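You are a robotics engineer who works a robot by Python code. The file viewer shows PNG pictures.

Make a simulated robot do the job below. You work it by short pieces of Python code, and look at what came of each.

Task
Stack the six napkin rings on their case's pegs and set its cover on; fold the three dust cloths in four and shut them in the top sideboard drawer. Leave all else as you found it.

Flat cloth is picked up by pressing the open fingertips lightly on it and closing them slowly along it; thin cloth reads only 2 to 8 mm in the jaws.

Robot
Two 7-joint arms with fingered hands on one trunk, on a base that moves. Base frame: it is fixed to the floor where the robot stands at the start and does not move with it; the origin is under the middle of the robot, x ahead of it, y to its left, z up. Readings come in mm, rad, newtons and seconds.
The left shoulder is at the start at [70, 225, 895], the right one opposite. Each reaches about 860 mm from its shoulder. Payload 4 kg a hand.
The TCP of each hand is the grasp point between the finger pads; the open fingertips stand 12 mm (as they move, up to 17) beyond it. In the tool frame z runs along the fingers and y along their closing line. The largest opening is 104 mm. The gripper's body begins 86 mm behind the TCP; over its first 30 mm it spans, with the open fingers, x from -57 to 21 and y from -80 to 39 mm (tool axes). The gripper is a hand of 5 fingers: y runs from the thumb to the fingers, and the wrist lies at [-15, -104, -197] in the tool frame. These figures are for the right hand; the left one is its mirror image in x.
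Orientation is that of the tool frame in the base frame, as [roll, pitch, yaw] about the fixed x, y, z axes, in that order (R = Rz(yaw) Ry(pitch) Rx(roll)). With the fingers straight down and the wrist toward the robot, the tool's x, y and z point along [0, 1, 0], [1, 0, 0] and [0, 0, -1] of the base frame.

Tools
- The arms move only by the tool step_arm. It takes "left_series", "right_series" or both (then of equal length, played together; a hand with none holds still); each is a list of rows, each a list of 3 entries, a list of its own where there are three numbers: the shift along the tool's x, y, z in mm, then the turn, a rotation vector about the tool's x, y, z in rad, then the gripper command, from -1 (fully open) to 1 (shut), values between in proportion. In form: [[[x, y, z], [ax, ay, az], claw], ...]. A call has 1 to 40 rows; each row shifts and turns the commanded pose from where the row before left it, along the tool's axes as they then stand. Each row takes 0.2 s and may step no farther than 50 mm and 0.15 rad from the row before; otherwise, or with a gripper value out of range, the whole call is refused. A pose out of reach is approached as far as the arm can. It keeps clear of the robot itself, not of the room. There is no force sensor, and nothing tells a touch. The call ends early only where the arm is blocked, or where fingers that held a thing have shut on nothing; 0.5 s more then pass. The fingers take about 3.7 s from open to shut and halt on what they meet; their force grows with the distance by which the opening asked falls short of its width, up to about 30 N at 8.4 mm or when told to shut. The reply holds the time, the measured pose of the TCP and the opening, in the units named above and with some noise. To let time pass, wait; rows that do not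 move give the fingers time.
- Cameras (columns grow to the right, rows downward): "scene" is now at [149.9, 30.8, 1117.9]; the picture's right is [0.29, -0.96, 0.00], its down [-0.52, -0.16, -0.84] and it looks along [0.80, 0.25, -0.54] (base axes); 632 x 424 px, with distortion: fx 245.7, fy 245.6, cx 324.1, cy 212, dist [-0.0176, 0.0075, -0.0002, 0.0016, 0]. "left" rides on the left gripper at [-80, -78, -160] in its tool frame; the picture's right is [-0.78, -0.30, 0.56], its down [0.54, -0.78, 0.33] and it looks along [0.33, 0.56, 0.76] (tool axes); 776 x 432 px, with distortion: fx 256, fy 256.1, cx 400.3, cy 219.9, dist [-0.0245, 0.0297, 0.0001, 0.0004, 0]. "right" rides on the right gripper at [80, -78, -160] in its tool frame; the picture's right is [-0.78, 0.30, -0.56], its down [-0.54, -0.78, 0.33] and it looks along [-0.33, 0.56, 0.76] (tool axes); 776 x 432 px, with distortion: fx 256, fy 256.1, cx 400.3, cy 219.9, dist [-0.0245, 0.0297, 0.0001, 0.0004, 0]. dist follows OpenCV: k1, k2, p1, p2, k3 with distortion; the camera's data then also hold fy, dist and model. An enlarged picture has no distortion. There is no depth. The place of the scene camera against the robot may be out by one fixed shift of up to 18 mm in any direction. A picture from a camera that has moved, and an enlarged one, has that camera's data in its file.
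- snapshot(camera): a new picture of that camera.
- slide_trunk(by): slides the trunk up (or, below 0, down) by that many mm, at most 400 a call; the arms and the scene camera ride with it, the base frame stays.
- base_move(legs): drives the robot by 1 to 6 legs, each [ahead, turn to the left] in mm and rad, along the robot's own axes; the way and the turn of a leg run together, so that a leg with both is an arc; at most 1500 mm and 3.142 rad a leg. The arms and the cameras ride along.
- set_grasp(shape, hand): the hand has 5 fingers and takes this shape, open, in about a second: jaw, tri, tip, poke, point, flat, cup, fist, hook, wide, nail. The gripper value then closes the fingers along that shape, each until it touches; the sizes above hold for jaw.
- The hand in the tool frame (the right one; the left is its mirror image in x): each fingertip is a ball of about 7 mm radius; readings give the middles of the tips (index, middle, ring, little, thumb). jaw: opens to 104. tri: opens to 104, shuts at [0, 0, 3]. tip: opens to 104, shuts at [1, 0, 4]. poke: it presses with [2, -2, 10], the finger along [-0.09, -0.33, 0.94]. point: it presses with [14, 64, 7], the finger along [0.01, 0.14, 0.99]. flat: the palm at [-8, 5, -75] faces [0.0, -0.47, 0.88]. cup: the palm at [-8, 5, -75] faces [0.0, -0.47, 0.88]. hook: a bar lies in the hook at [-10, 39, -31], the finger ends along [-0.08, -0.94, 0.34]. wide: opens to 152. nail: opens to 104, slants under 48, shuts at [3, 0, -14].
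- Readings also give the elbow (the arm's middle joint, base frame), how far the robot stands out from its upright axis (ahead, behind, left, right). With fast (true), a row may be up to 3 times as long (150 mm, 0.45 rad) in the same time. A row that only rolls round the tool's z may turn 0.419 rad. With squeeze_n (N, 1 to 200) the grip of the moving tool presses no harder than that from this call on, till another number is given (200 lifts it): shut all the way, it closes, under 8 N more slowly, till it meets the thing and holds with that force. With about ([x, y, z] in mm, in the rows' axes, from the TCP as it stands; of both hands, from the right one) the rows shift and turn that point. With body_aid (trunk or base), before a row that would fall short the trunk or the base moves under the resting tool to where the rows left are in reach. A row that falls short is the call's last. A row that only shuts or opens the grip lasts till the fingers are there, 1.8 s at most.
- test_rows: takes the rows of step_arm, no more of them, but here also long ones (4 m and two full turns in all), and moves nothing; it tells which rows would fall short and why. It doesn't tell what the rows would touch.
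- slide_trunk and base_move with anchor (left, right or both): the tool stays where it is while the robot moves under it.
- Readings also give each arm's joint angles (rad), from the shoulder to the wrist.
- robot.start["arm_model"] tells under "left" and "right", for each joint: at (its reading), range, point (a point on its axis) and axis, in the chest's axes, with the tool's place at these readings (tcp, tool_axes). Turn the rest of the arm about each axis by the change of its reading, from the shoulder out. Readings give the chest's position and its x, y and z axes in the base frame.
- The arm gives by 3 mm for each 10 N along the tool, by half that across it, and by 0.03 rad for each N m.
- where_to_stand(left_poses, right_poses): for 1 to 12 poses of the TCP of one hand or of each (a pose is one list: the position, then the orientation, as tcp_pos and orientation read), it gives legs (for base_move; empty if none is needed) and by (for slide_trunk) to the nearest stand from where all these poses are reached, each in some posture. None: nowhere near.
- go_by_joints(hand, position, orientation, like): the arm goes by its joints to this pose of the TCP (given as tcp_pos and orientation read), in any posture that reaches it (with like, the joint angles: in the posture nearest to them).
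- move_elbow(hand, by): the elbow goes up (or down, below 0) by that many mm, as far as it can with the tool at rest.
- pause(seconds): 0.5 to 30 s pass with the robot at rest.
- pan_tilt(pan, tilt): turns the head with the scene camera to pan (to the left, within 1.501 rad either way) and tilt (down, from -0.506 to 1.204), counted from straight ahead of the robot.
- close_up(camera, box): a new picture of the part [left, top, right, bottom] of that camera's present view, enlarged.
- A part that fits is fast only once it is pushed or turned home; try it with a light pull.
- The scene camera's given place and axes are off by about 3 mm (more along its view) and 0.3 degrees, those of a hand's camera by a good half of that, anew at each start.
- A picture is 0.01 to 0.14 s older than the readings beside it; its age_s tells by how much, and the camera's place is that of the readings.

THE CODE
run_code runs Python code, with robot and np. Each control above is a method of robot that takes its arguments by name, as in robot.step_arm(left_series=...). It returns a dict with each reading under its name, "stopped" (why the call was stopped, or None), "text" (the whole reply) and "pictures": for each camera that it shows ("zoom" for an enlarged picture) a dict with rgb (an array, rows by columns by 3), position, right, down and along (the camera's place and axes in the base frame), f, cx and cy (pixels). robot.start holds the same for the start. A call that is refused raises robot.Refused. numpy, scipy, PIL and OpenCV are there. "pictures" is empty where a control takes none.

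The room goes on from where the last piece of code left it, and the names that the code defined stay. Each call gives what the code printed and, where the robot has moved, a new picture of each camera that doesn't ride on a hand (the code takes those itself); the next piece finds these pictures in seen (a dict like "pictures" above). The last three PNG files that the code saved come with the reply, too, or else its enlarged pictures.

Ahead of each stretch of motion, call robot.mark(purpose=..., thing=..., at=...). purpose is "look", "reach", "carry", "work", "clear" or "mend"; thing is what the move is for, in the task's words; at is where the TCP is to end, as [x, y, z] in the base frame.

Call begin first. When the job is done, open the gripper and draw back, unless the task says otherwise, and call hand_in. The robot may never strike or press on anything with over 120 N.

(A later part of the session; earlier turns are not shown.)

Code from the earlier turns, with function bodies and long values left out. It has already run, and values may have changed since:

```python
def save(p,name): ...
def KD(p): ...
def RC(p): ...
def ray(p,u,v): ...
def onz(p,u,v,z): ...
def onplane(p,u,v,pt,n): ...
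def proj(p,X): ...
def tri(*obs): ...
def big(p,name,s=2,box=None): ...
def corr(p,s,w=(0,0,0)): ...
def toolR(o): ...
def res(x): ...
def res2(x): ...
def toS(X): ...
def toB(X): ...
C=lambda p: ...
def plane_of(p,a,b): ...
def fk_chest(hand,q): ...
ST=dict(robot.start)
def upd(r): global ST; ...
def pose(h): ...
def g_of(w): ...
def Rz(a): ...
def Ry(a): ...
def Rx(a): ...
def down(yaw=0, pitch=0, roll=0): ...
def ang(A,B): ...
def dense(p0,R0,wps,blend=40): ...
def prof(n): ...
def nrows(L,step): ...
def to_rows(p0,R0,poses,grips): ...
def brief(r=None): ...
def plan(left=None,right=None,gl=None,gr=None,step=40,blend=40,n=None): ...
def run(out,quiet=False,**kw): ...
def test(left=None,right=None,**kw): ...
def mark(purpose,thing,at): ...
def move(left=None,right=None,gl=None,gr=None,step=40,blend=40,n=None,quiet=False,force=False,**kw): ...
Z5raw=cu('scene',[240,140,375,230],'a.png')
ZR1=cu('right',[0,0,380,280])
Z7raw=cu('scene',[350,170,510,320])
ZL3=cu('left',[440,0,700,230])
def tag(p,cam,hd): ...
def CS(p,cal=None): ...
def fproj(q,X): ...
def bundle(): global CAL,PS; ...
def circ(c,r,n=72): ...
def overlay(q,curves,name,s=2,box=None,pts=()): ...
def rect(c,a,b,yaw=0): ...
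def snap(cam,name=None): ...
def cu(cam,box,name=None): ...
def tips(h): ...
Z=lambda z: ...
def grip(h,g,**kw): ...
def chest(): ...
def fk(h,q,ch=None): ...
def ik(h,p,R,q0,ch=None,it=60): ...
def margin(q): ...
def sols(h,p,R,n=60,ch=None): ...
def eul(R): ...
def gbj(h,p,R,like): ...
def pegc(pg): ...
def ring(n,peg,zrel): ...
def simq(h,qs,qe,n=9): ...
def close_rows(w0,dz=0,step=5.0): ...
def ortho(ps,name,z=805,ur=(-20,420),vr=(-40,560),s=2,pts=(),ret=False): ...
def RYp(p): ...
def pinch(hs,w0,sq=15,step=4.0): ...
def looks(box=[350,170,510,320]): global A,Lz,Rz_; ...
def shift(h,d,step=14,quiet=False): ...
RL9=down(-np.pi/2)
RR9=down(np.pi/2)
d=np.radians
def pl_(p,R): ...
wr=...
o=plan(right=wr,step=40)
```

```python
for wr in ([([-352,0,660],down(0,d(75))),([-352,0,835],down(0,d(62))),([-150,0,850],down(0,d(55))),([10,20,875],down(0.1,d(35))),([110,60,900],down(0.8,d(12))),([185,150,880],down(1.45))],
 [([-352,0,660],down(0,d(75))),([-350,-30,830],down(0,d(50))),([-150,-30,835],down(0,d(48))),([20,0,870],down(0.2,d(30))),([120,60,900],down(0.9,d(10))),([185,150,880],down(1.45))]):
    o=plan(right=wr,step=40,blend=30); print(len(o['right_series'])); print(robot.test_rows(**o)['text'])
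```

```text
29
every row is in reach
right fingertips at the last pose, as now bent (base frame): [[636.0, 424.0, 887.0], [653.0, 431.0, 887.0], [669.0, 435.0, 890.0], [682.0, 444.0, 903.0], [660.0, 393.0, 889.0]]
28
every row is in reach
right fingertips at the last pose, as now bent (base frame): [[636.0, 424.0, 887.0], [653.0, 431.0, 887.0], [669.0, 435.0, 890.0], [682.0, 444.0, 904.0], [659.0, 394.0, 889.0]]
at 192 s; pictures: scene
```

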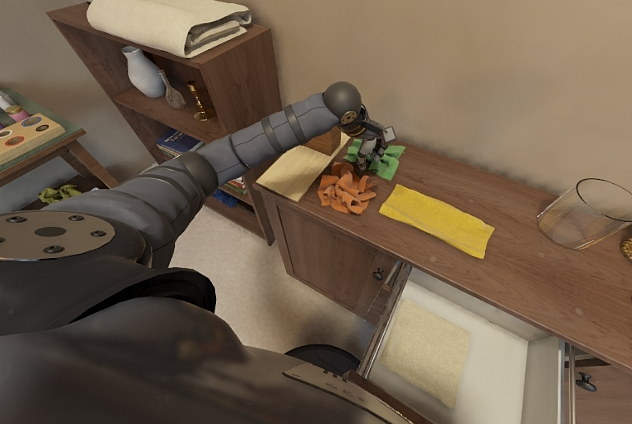

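```python
mark('clear','top drawer knob',[-352,0,660])
grip('right',g_of(50))
mark('reach','yellow dust cloth',[192,185,812])
wr=[([-355,2,660],down(0,d(75))),([-355,0,838],down(0,d(62))),([-150,0,852],down(0,d(55))),([10,20,875],down(0.1,d(35))),([115,60,900],down(0.8,d(12))),([193,160,880],down(1.5))]
wl=[([100,300,900],down(-1.1)),([96,230,880],RL9)]
move(left=wl,right=wr,gl=g_of(34),gr=lambda a:g_of(50) if a<0.5 else g_of(34),step=40,blend=25)
A=cu('scene',[340,130,540,300],'c.png');Lv=snap('left','a.png');Rv=snap('right','b.png')
test(left=[([97,191,835],RL9),([97,191,812],RL9)],right=[([192,185,835],RR9),([192,185,812],RR9)])
```

```text
left [ 96.  229.9 879.6] z [ 0.003 -0.    -1.   ] y [-0.003 -1.     0.   ] w 34.2 q [0.988, 0.319, -0.969, 1.4, 1.382, -1.333, -0.764] elb [-111.  544. 1015.]
right [193.1 158.5 882.3] z [ 0.005  0.001 -1.   ] y [0.072 0.997 0.002] w 32.7 q [1.218, 0.374, -1.178, 0.986, 1.698, -1.223, -1.028] elb [ -72.  -97. 1080.]
t 199.3 base [-445.1  225.6] 0.011 chest z 1180.9 stopped None
["left joints allow a turn about the tool's z of: [2.094, -2.094]", "right joints allow a turn about the tool's z of: [2.618, -0.524]"]
4 every row is in reach
left fingertips at the last pose, as now bent (base frame): [[573.0, 381.0, 808.0], [587.0, 391.0, 808.0], [602.0, 400.0, 812.0], [614.0, 407.0, 824.0], [550.0, 424.0, 809.0]]
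right fingertips at the last pose, as now bent (base frame): [[626.0, 470.0, 808.0], [640.0, 480.0, 808.0], [653.0, 489.0, 811.0], [664.0, 500.0, 824.0], [660.0, 433.0, 809.0]]
at 199 s; pictures: scene, c.png, a.png, b.png
```

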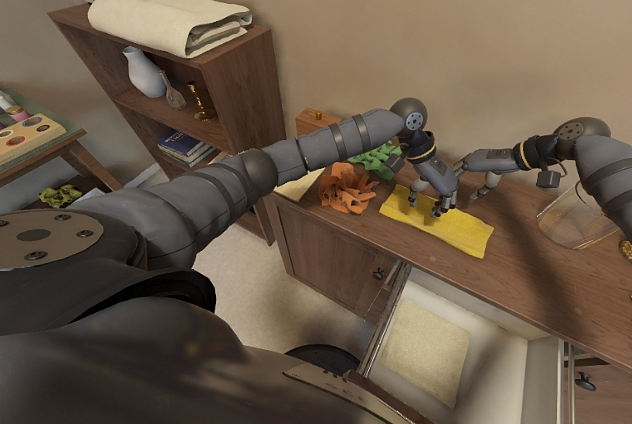

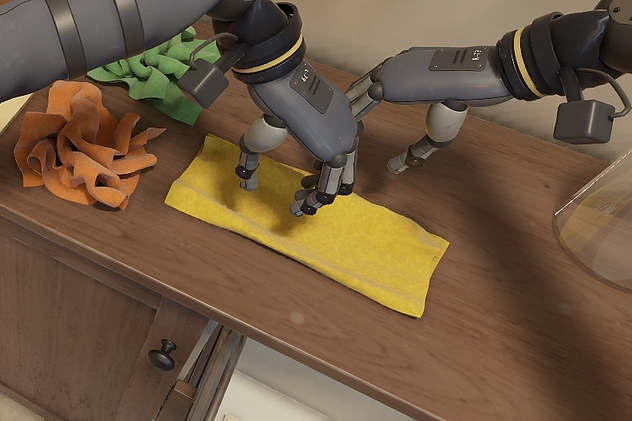

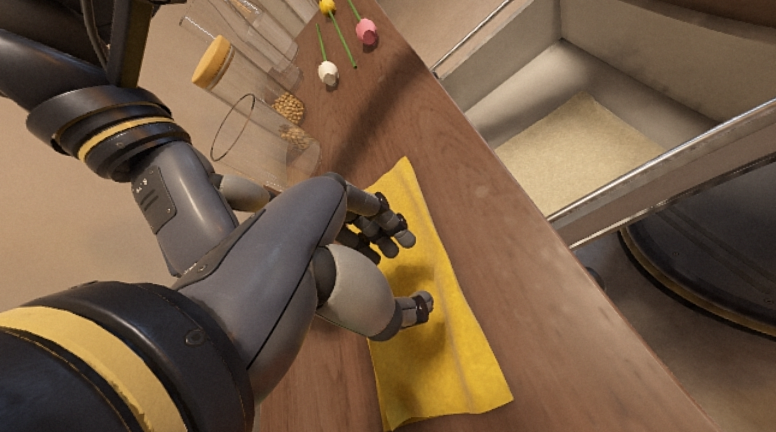

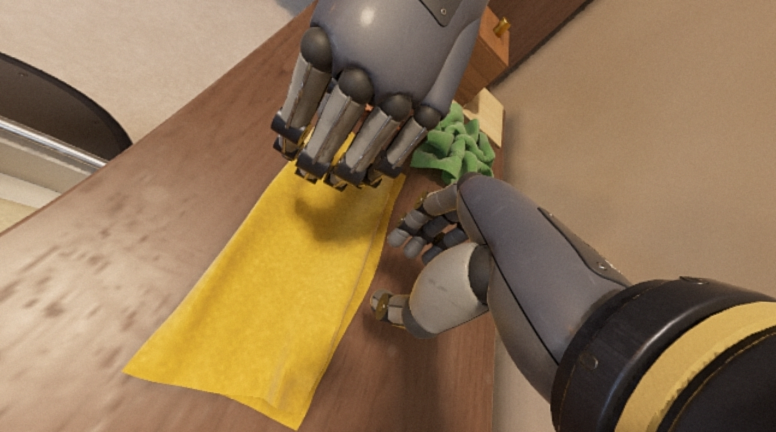

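```python
Sx=cu('scene',[370,280,570,424]); bz=cu('left',[520,20,700,200])
save(Sx,'a.png');save(bz,'b.png')
a=np.array([96,191.,0]);b=np.array([188,186.,0])
move(left=[(a+Z(835),RL9),(a+Z(812.5),RL9)],right=[(b+Z(835),RR9),(b+Z(812.5),RR9)],step=16,blend=10)
pinch(['left','right'],34,sq=18)
A=cu('scene',[360,150,520,280],'c.png')
```

```text
left [ 95.2 190.6 813.5] z [ 0.005  0.    -1.   ] y [-0.002 -1.    -0.   ] w 33.8 q [0.92, 0.209, -1.025, 1.25, 1.309, -1.215, -0.834] elb [-116.  507.  991.]
right [187.3 186.  814.6] z [ 0.002 -0.    -1.   ] y [ 0.002  1.    -0.   ] w 33.8 q [1.15, 0.251, -1.211, 0.806, 1.709, -1.169, -1.199] elb [ -72.  -57. 1055.]
t 201.2 base [-445.1  225.6] 0.011 chest z 1180.7 stopped None
["left joints allow a turn about the tool's z of: [1.047, -2.443]", "right joints allow a turn about the tool's z of: [1.745, -0.349]"]
left [ 95.1 190.8 813.2] w 9.9 [[-5.3, 11.5, 3.9], [11.0, 9.9, 1.5], [28.5, 8.2, 0.7], [43.4, 10.3, -12.0], [-0.6, -4.3, 1.4]]
right [186.9 186.6 814.6] w 11.0 [[6.2, 11.3, 3.4], [-11.4, 11.8, 3.0], [-26.6, 8.5, 1.3], [-43.4, 11.6, -12.7], [3.0, -4.2, -0.5]]
at 203 s; pictures: scene, a.png, b.png, c.png
```

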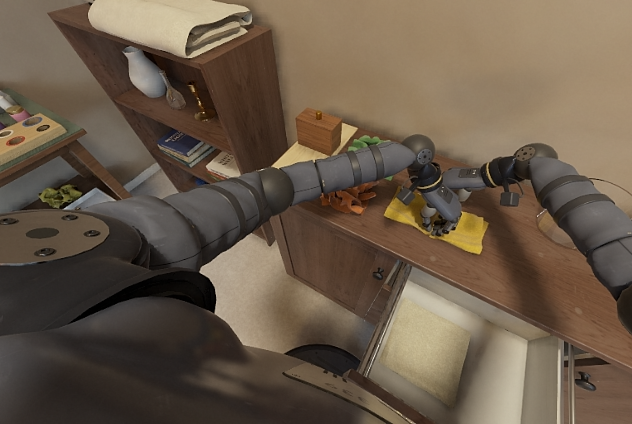

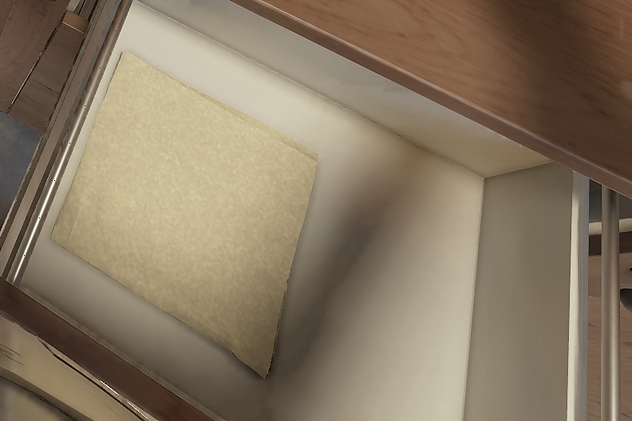

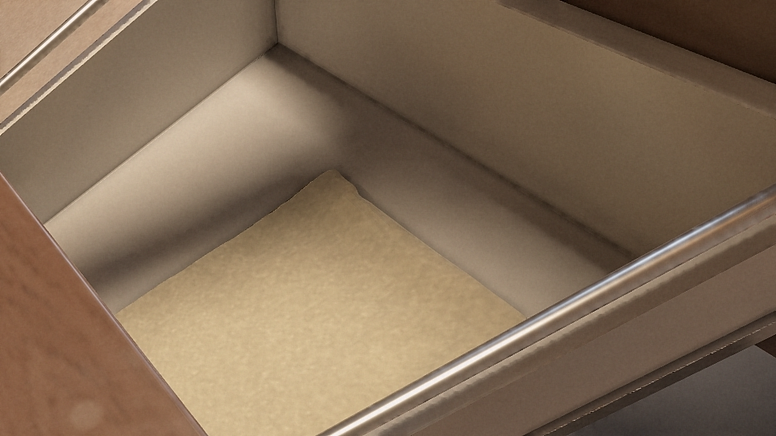

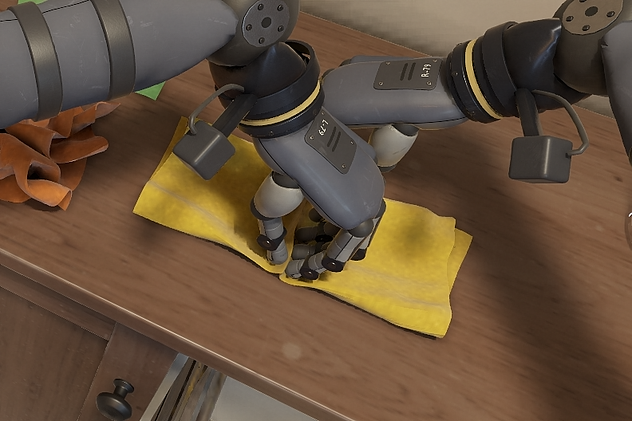

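```python
print('beige corner',tri((CS(Sx),266,377),(CS(bz),334,170)))
o,n=plane_of(CS(Sx),(484,180),(463,418)); print('floor corner',onplane(CS(bz),276,43,o,n), onplane(CS(bz),50,220,o,n))
Rv=snap('right','a.png');cu('right',[300,190,480,350],'b.png');Lv=snap('left','c.png')
```

```text
beige corner (array([-209.098,  -31.906,  585.924]), [1.6, 1.6])
floor corner [-267.131 -185.286  575.464] [ -42.375 -187.815  573.975]
at 203 s; pictures: a.png, b.png, c.png
```

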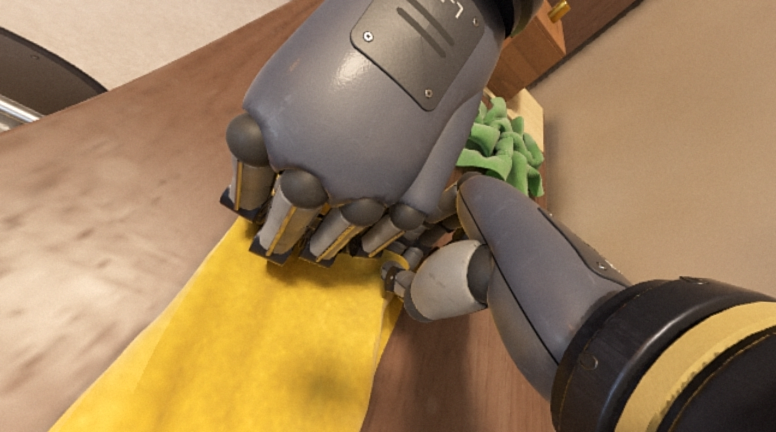

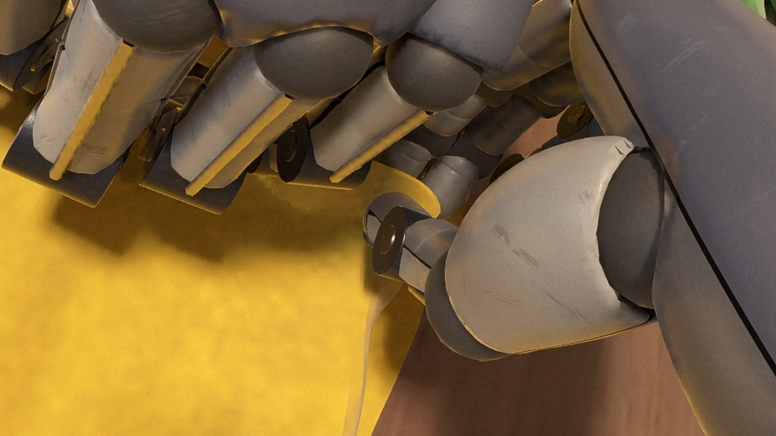

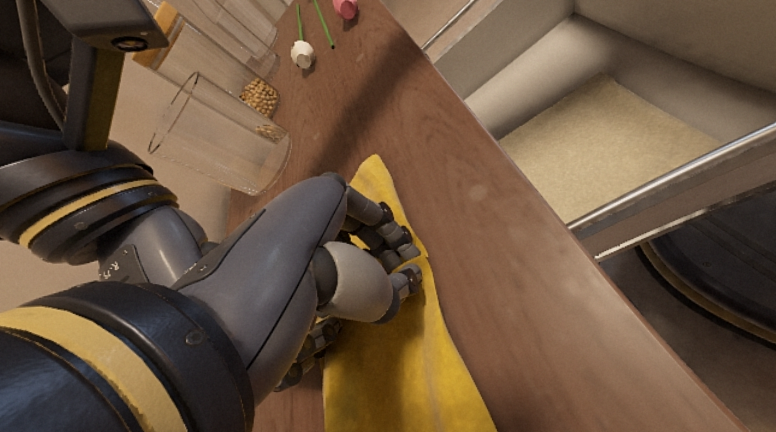

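```python
mark('work','yellow dust cloth',a+Z(940))
move(left=[(a+Z(845),RL9)],right=[(b+Z(845),RR9)],step=12)
print(ST['left_fingertips'],ST['right_fingertips'])
Rv=snap('right','a.png');cu('right',[280,200,480,420],'b.png');A=cu('scene',[360,150,520,280],'c.png')
```

```text
left [ 97.  191.4 844. ] z [-0.004  0.002 -1.   ] y [ 0.004 -1.    -0.002] w 6.1 q [0.96, 0.216, -1.005, 1.292, 1.321, -1.267, -0.777] elb [-109.  510. 1002.]
right [188.6 185.1 843.2] z [-0. -0. -1.] y [ 0.002  1.    -0.   ] w 6.8 q [1.182, 0.278, -1.199, 0.869, 1.703, -1.204, -1.141] elb [ -70.  -66. 1065.]
t 204.5 base [-445.1  225.6] 0.011 chest z 1180.6 stopped None
["left joints allow a turn about the tool's z of: [1.047, -2.269]", "right joints allow a turn about the tool's z of: [1.745, -0.349]"]
[[-7.1, 10.4, 4.2], [9.8, 9.4, 3.2], [28.0, 4.7, 0.1], [42.4, 7.0, -12.8], [-2.1, -5.2, 0.7]] [[6.0, 10.8, 4.3], [-10.4, 9.8, 4.0], [-26.9, 6.5, 0.8], [-42.5, 7.9, -12.6], [3.0, -4.2, -0.5]]
at 204 s; pictures: scene, a.png, b.png, c.png
```

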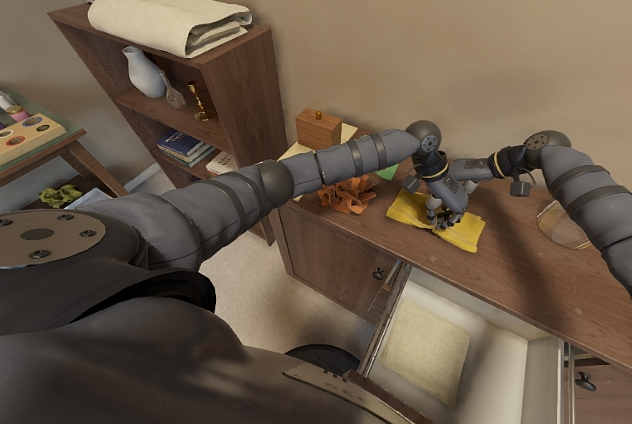

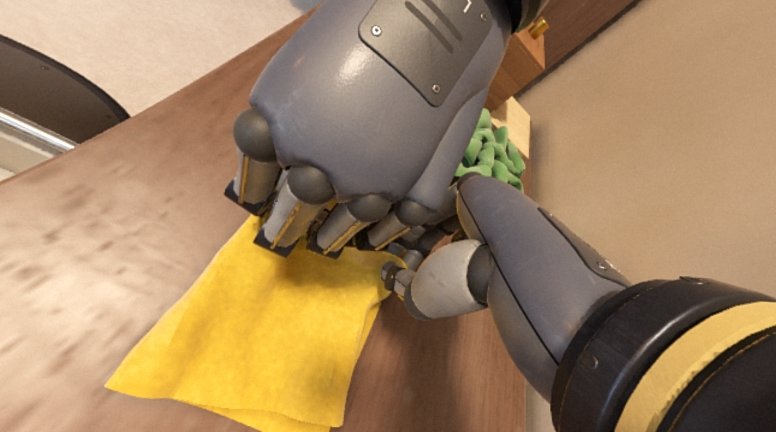

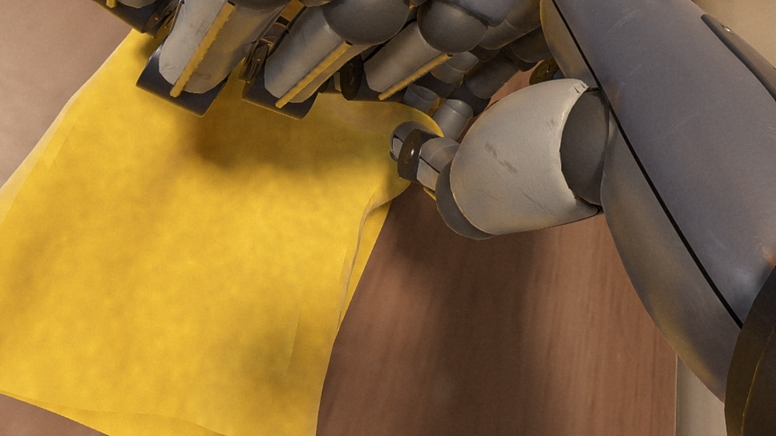

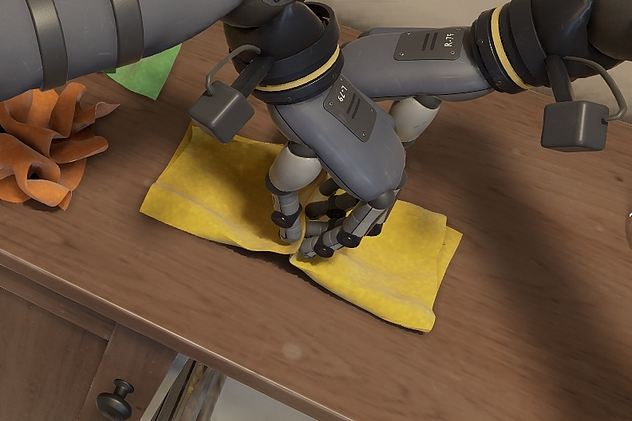

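```python
move(left=[(a+Z(890),RL9)],right=[(b+Z(890),RR9)],step=14,quiet=True)
Rv=snap('right','a.png');Lv=snap('left','b.png');A=cu('scene',[360,140,520,280],'c.png')
```

```text
at 206 s; pictures: scene, a.png, b.png, c.png
```

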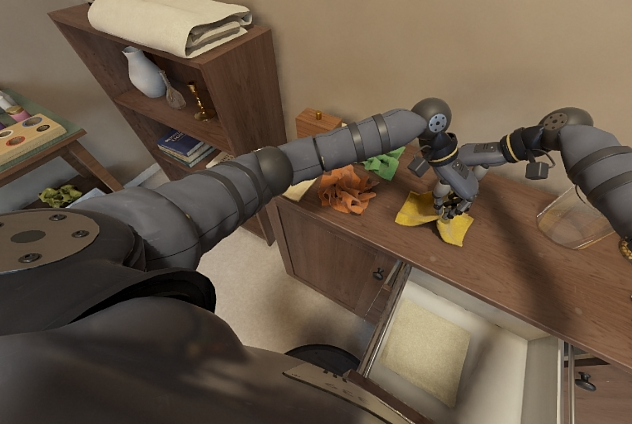

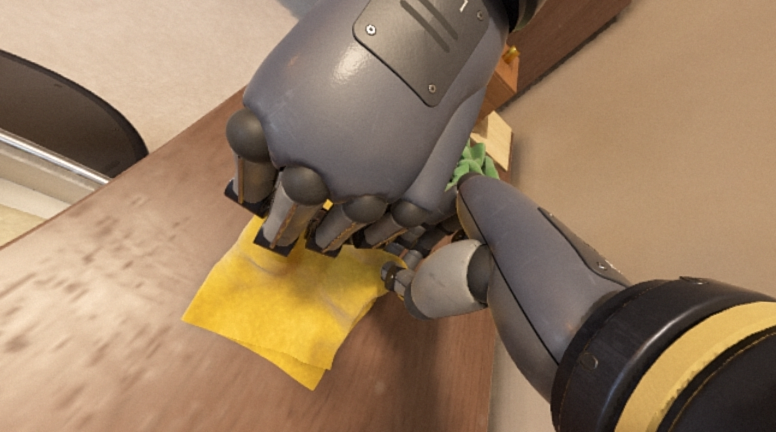

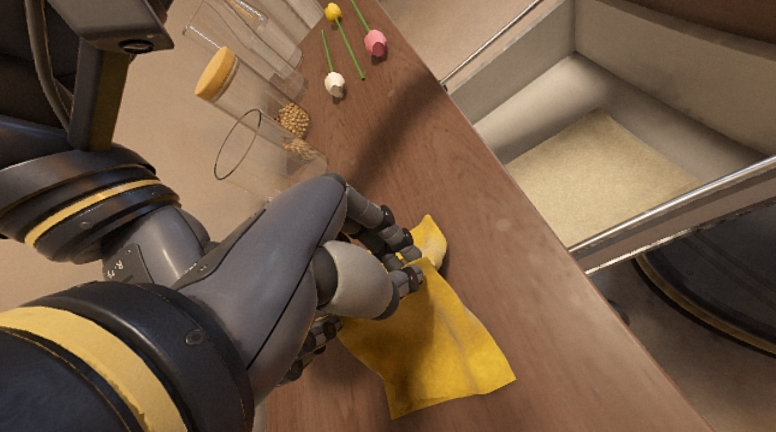

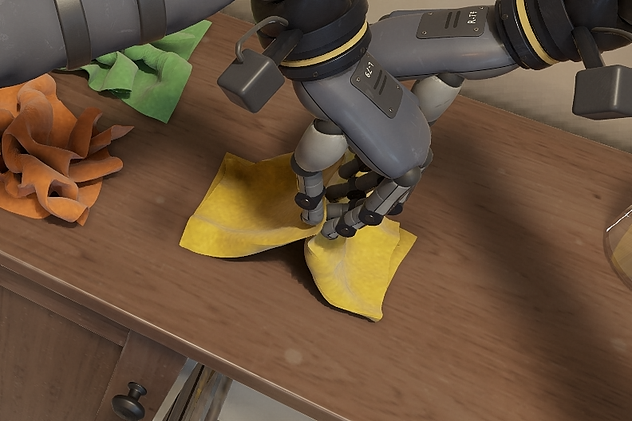

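```python
mark('carry','yellow dust cloth',[-165,70,600])
move(left=[(a+Z(950),RL9),([40,186,955],RL9)],right=[(b+Z(950),RR9),([133,182,955],RR9)],step=22,quiet=True)
Rv=snap('right','a.png');Lv=snap('left','b.png');A=cu('scene',[380,140,520,280],'c.png')
```

```text
at 210 s; pictures: scene, a.png, b.png, c.png
```

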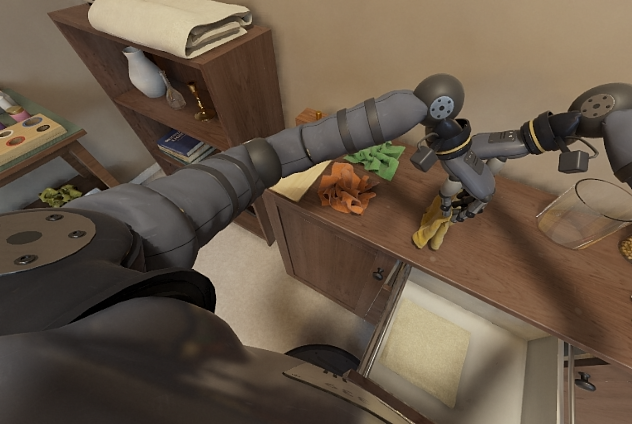

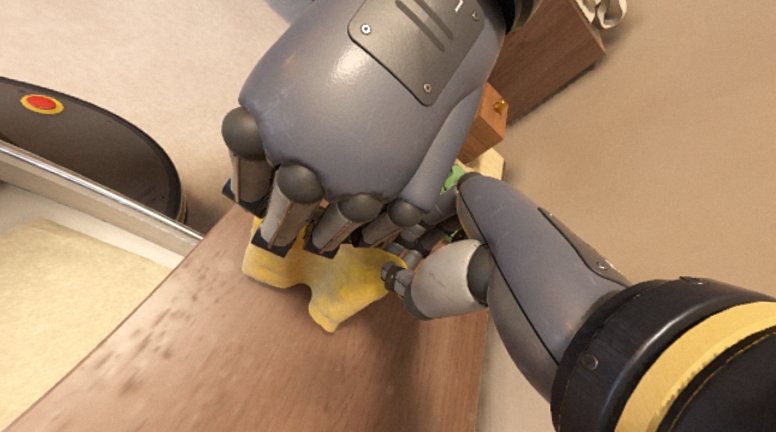

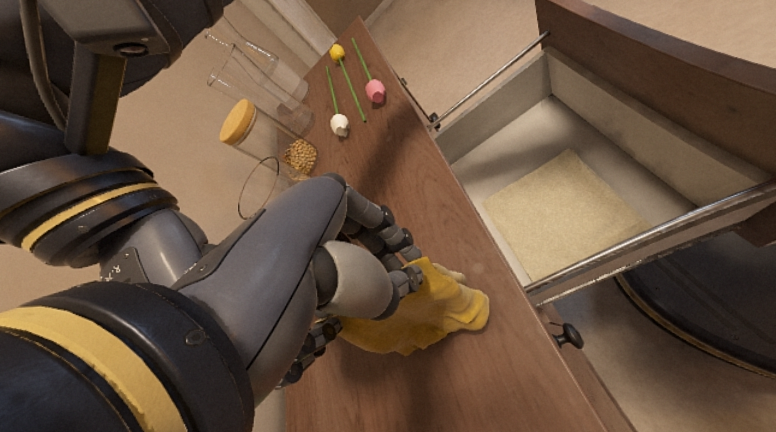

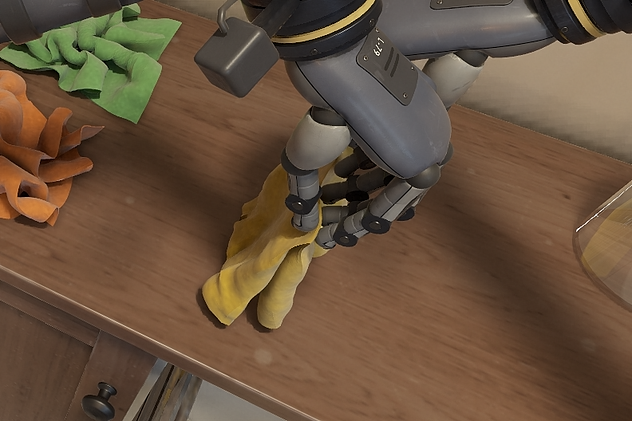

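```python
print(tri((CS(A),225,325),(CS(Lv),480,329)), tri((CS(A),272,329),(CS(Rv),246,276)))
def two(ws): # waypoints of the near (left) hand; far hand 93 beyond
    return dict(left=[(np.array(w,float),RL9) for w in ws],right=[(np.array(w,float)+[93,-4,0],RR9) for w in ws])
move(**two([[-60,170,960],[-168,160,945],[-168,160,745]]),step=25,blend=30)
Rv=snap('right','a.png');Lv=snap('left','b.png');A=cu('scene',[350,220,560,424],'c.png')
```

```text
(array([ 69.293, 204.273, 753.768]), [13.8, 13.8]) (array([ 47.989, 161.341, 810.161]), [1.6, 1.6])
left [-168.7  159.8  745.9] z [ 0.004 -0.    -1.   ] y [-0.002 -1.     0.   ] w 2.3 q [0.585, 0.419, -1.395, 2.009, 0.747, -1.038, -0.162] elb [-209.  570.  926.]
right [-76.5 155.5 746.1] z [-0.005 -0.004 -1.   ] y [ 0.004  1.    -0.004] w 6.8 q [0.808, 0.808, -1.433, 1.941, 1.253, -0.796, -0.545] elb [-190. -221. 1016.]
t 214.4 base [-445.1  225.6] 0.011 chest z 1181.6 stopped None
["left joints allow a turn about the tool's z of: [1.396, -1.92]", "right joints allow a turn about the tool's z of: [1.745, -2.793]"]
at 215 s; pictures: scene, a.png, b.png, c.png
```

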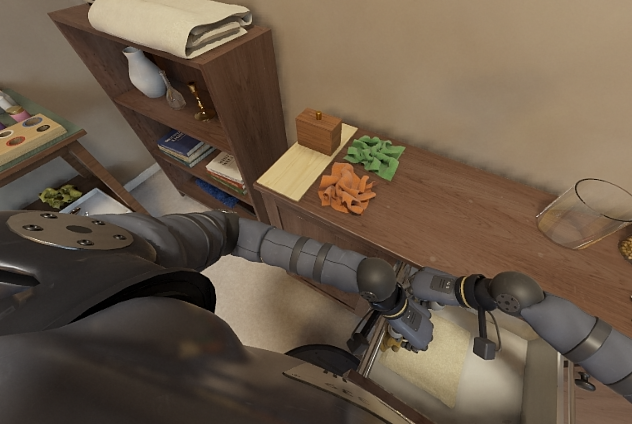

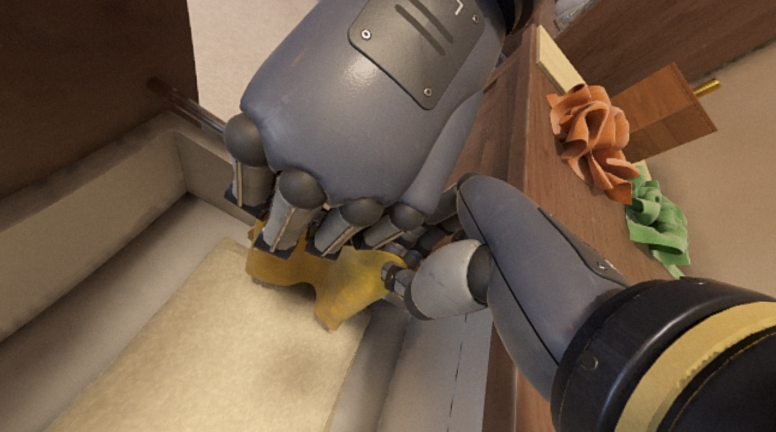

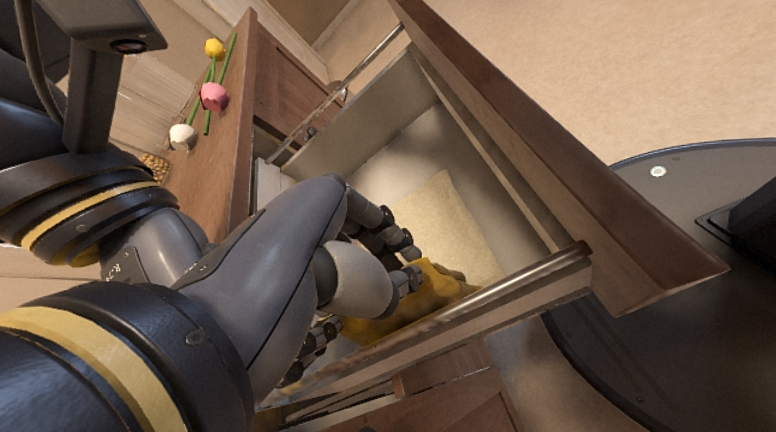

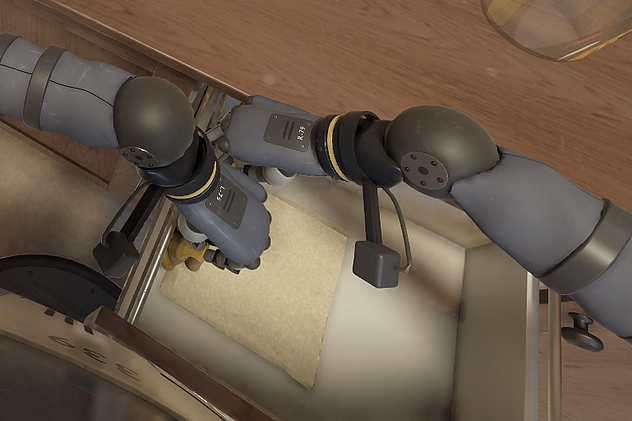

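```python
RLd=down(d(-104)); RRd=down(d(86))
ws=[[-168,140,722],[-168,80,660],[-168,22,606]]
move(left=[(ws[0],down(d(-95))),(ws[1],RLd),(ws[2],RLd)],right=[(np.array(w,float)+[92,-2,0],RRd) for w in ws],step=14,blend=20)
Rv=snap('right','a.png');Lv=snap('left','b.png');A=cu('scene',[360,250,560,424],'c.png')
```

```text
left [-168.    21.8  605.1] z [-0.003  0.002 -1.   ] y [-0.24  -0.971 -0.002] w 2.3 q [0.555, -0.096, -1.538, 1.122, 1.0, -0.749, -0.71] elb [-208.  402.  905.]
right [-75.1  20.1 606.4] z [ 0.  0. -1.] y [0.069 0.998 0.   ] w 6.8 q [0.565, 0.911, -1.408, 1.517, 1.737, -0.564, -1.332] elb [-248. -246.  999.]
t 219.4 base [-445.1  225.6] 0.011 chest z 1181.5 stopped None
["left joints allow a turn about the tool's z of: [0.349, -0.873]", "right joints allow a turn about the tool's z of: [0.175, -2.618]"]
at 219 s; pictures: scene, a.png, b.png, c.png
```

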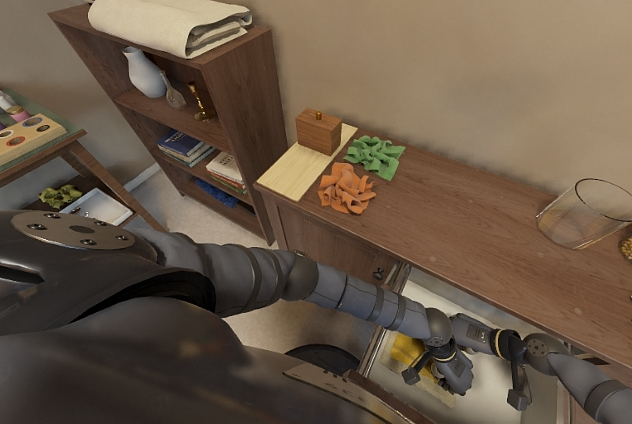

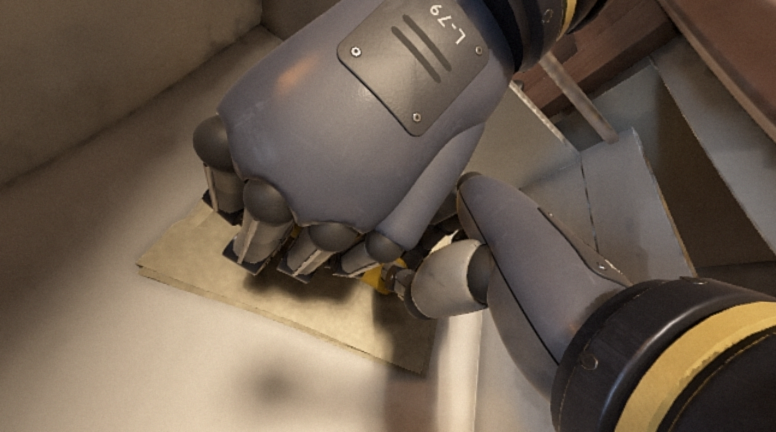

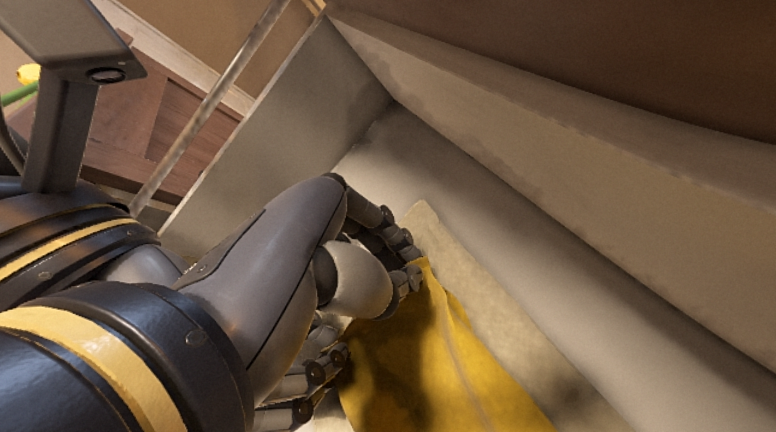

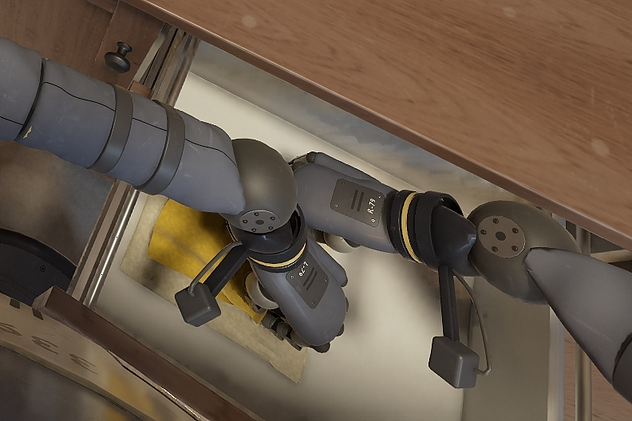

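```python
mark('clear','yellow dust cloth',[-100,200,930])
rows=[[[0,0,0],[0,0,0],g_of(22)]]
run({'left_series':rows,'right_series':rows},quiet=True)
move(left=[([-168,20,660],RLd),([-165,70,860],down(d(-85))),([-60,330,960],down(d(-40)))],right=[([-76,18,660],RRd),([-72,-5,860],down(d(80))),([60,60,960],down(d(45)))],gl=g_of(32),gr=g_of(32),step=35,blend=30)
Rv=snap('right','a.png');Lv=snap('left');A=cu('scene',[360,270,540,424],'c.png'); ortho(A,'b.png',z=595,ur=(-280,80),vr=(-200,200),s=2)
```

```text
left [-59.3 330.7 959.6] z [-0.002 -0.008 -1.   ] y [ 0.767 -0.641  0.004] w 31.2 q [0.714, 0.744, -0.733, 2.449, 0.915, -1.569, 0.545] elb [-208.  667. 1000.]
right [ 59.9  59.7 960.1] z [-0.003  0.001 -1.   ] y [ 0.705  0.709 -0.002] w 32.3 q [1.185, 1.026, -1.178, 2.033, 1.295, -1.077, 0.213] elb [-191. -269. 1118.]
t 224.6 base [-445.1  225.6] 0.011 chest z 1180.7 stopped None
["left joints allow a turn about the tool's z of: [3.84, -1.92]", "right joints allow a turn about the tool's z of: [2.618, -3.142]"]
at 225 s; pictures: scene, a.png, c.png, b.png
```

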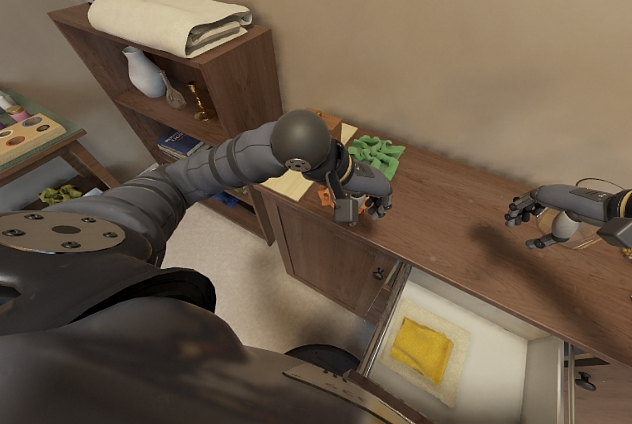

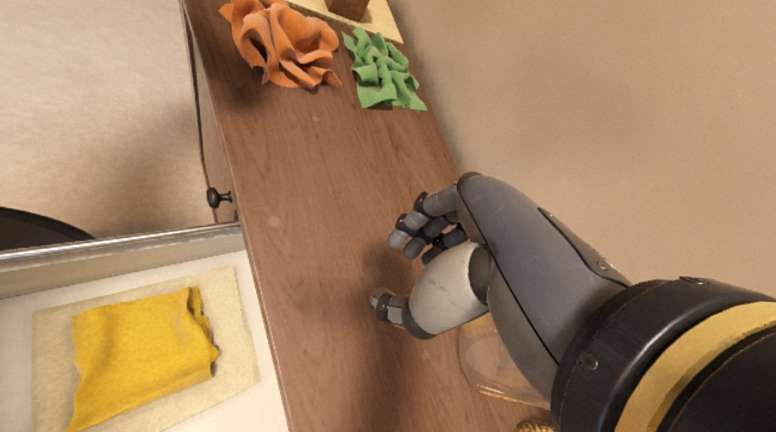

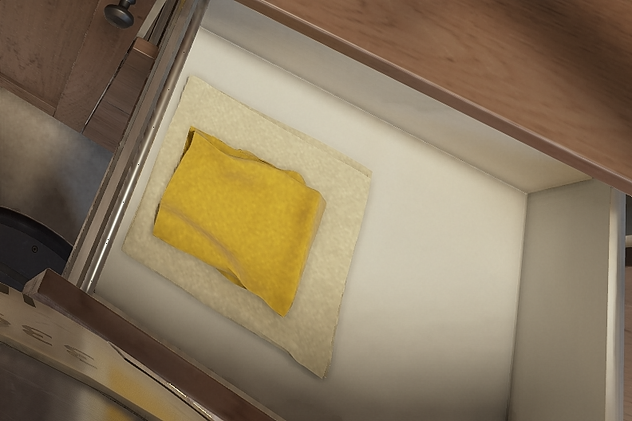

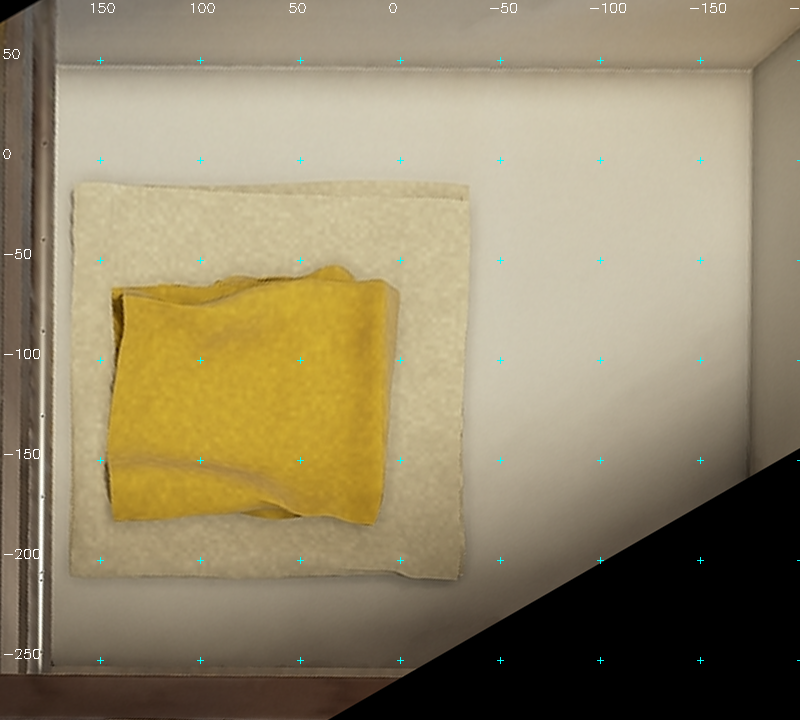

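```python
cu('right',[50,265,250,432],'a.png');CR1=cu('right',[210,0,440,125],'b.png');Lv=snap('left','c.png')
```

```text
at 225 s; pictures: a.png, b.png, c.png
```

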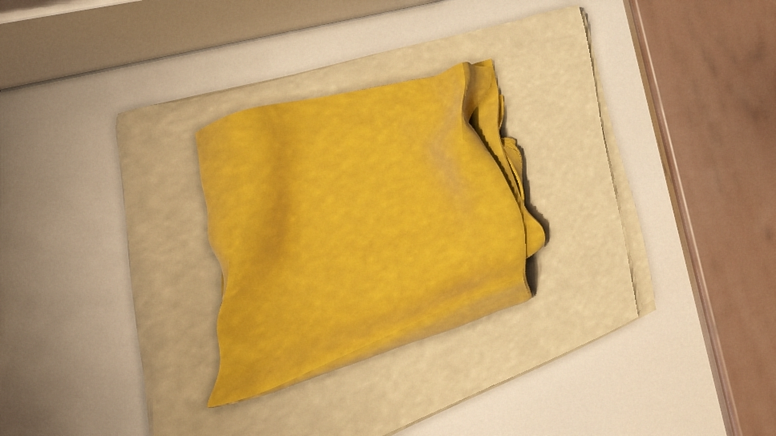

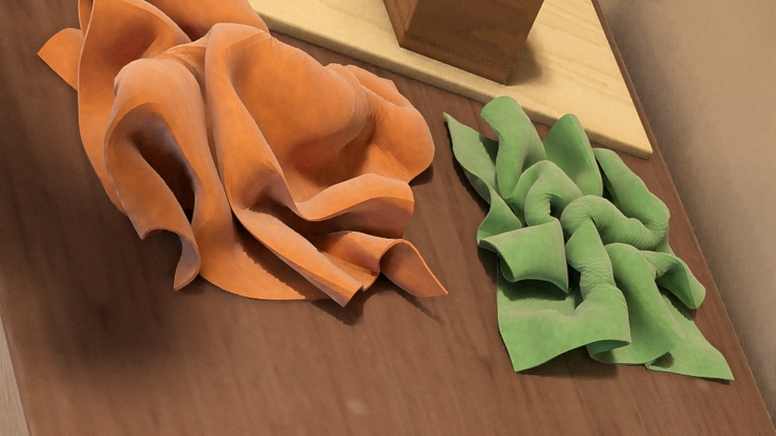

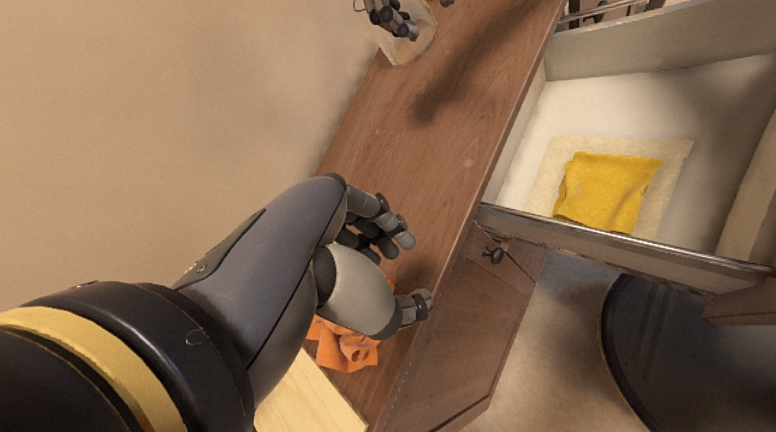

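```python
ortho([Z5raw,ZL3,Z7raw],'a.png',z=808,ur=(-10,230),vr=(340,550),s=2.5)
big(ZL3,'b.png',4,(200,210,500,430)); big(ZR1,'c.png',4,(0,20,300,250))
```

```text
at 225 s; pictures: a.png, b.png, c.png
```

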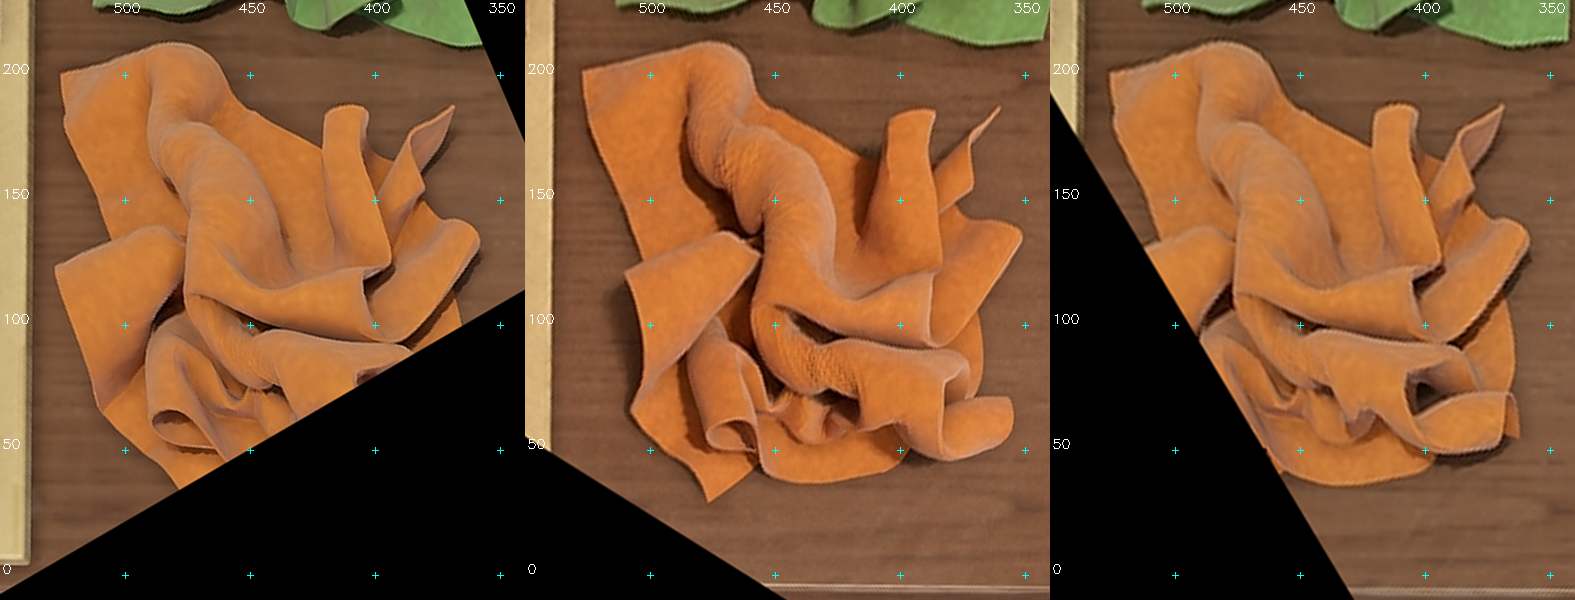

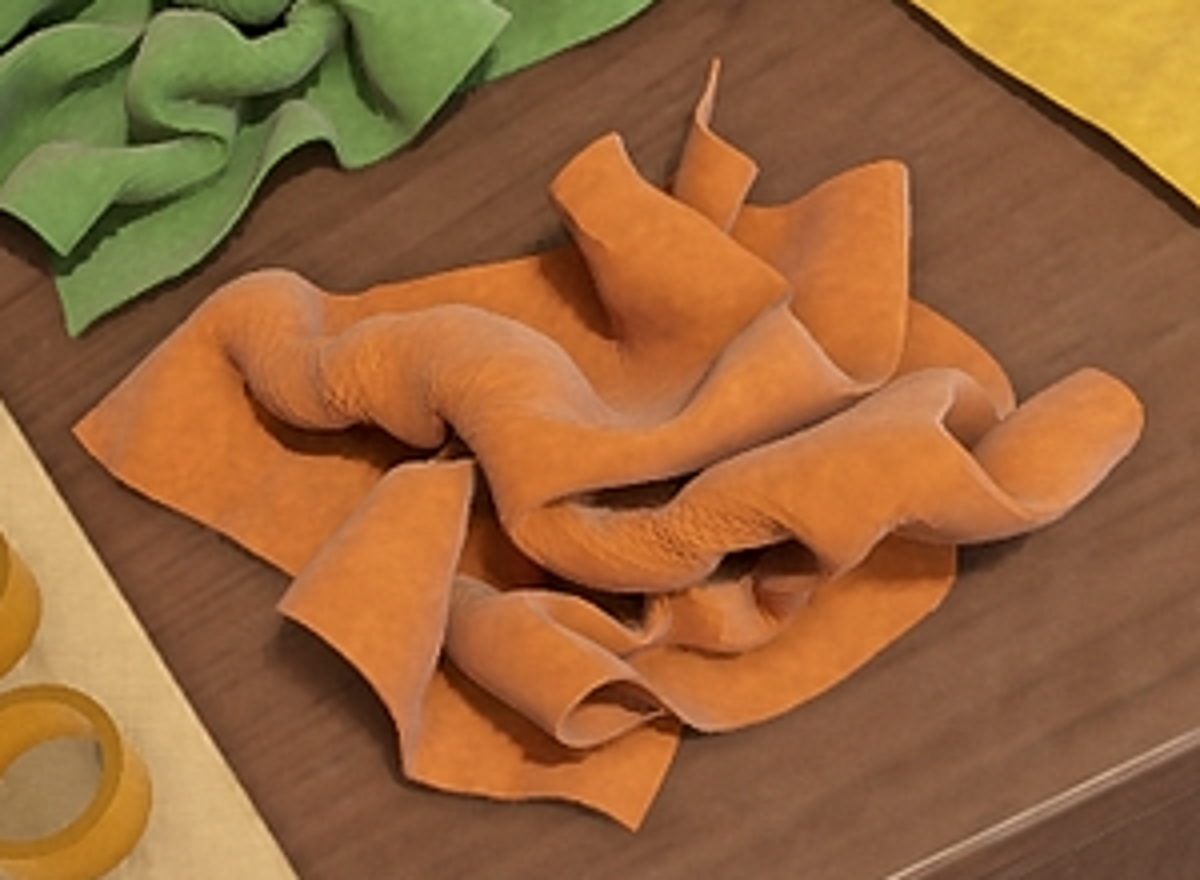

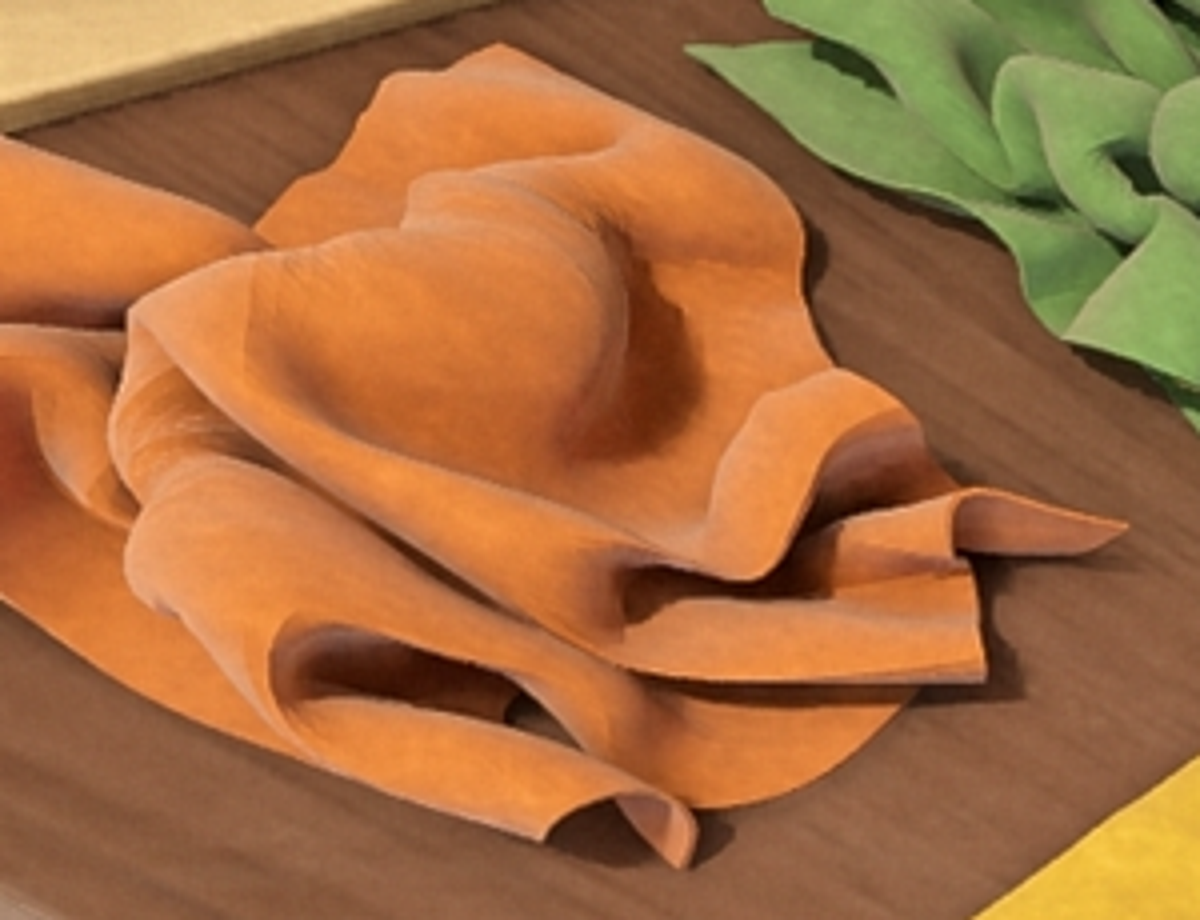

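```python
print('tip',tri((CS(CR1),447,293),(CS(ZR1),282,151.5),(CS(ZL3),379,224),(CS(Z5raw),601,318)))
print('upper',tri((CS(CR1),404,239),(CS(ZL3),377,242),(CS(ZR1),243,142.5)))
print('lower',tri((CS(CR1),380,270),(CS(ZL3),389,252),(CS(ZR1),238.5,152)))
print('ridge end',tri((CS(CR1),345,306),(CS(ZR1),246,190),(CS(ZL3),426,251)))
print('ridge L',tri((CS(CR1),412,184),(CS(ZL3),354,243)))
big(CR1,'a.png',4,(280,150,480,340))
```

```text
tip (array([175.378, 365.431, 824.185]), [0.6, 0.5, 0.7, 0.7])
upper (array([154.234, 380.877, 834.969]), [1.1, 0.9, 1.5])
lower (array([146.291, 377.523, 823.646]), [3.3, 1.8, 4.8])
ridge end (array([125.117, 355.514, 818.271]), [1.8, 1.3, 3.1])
ridge L (array([156.701, 398.629, 849.837]), [1.0, 1.0])
at 225 s; pictures: a.png
```

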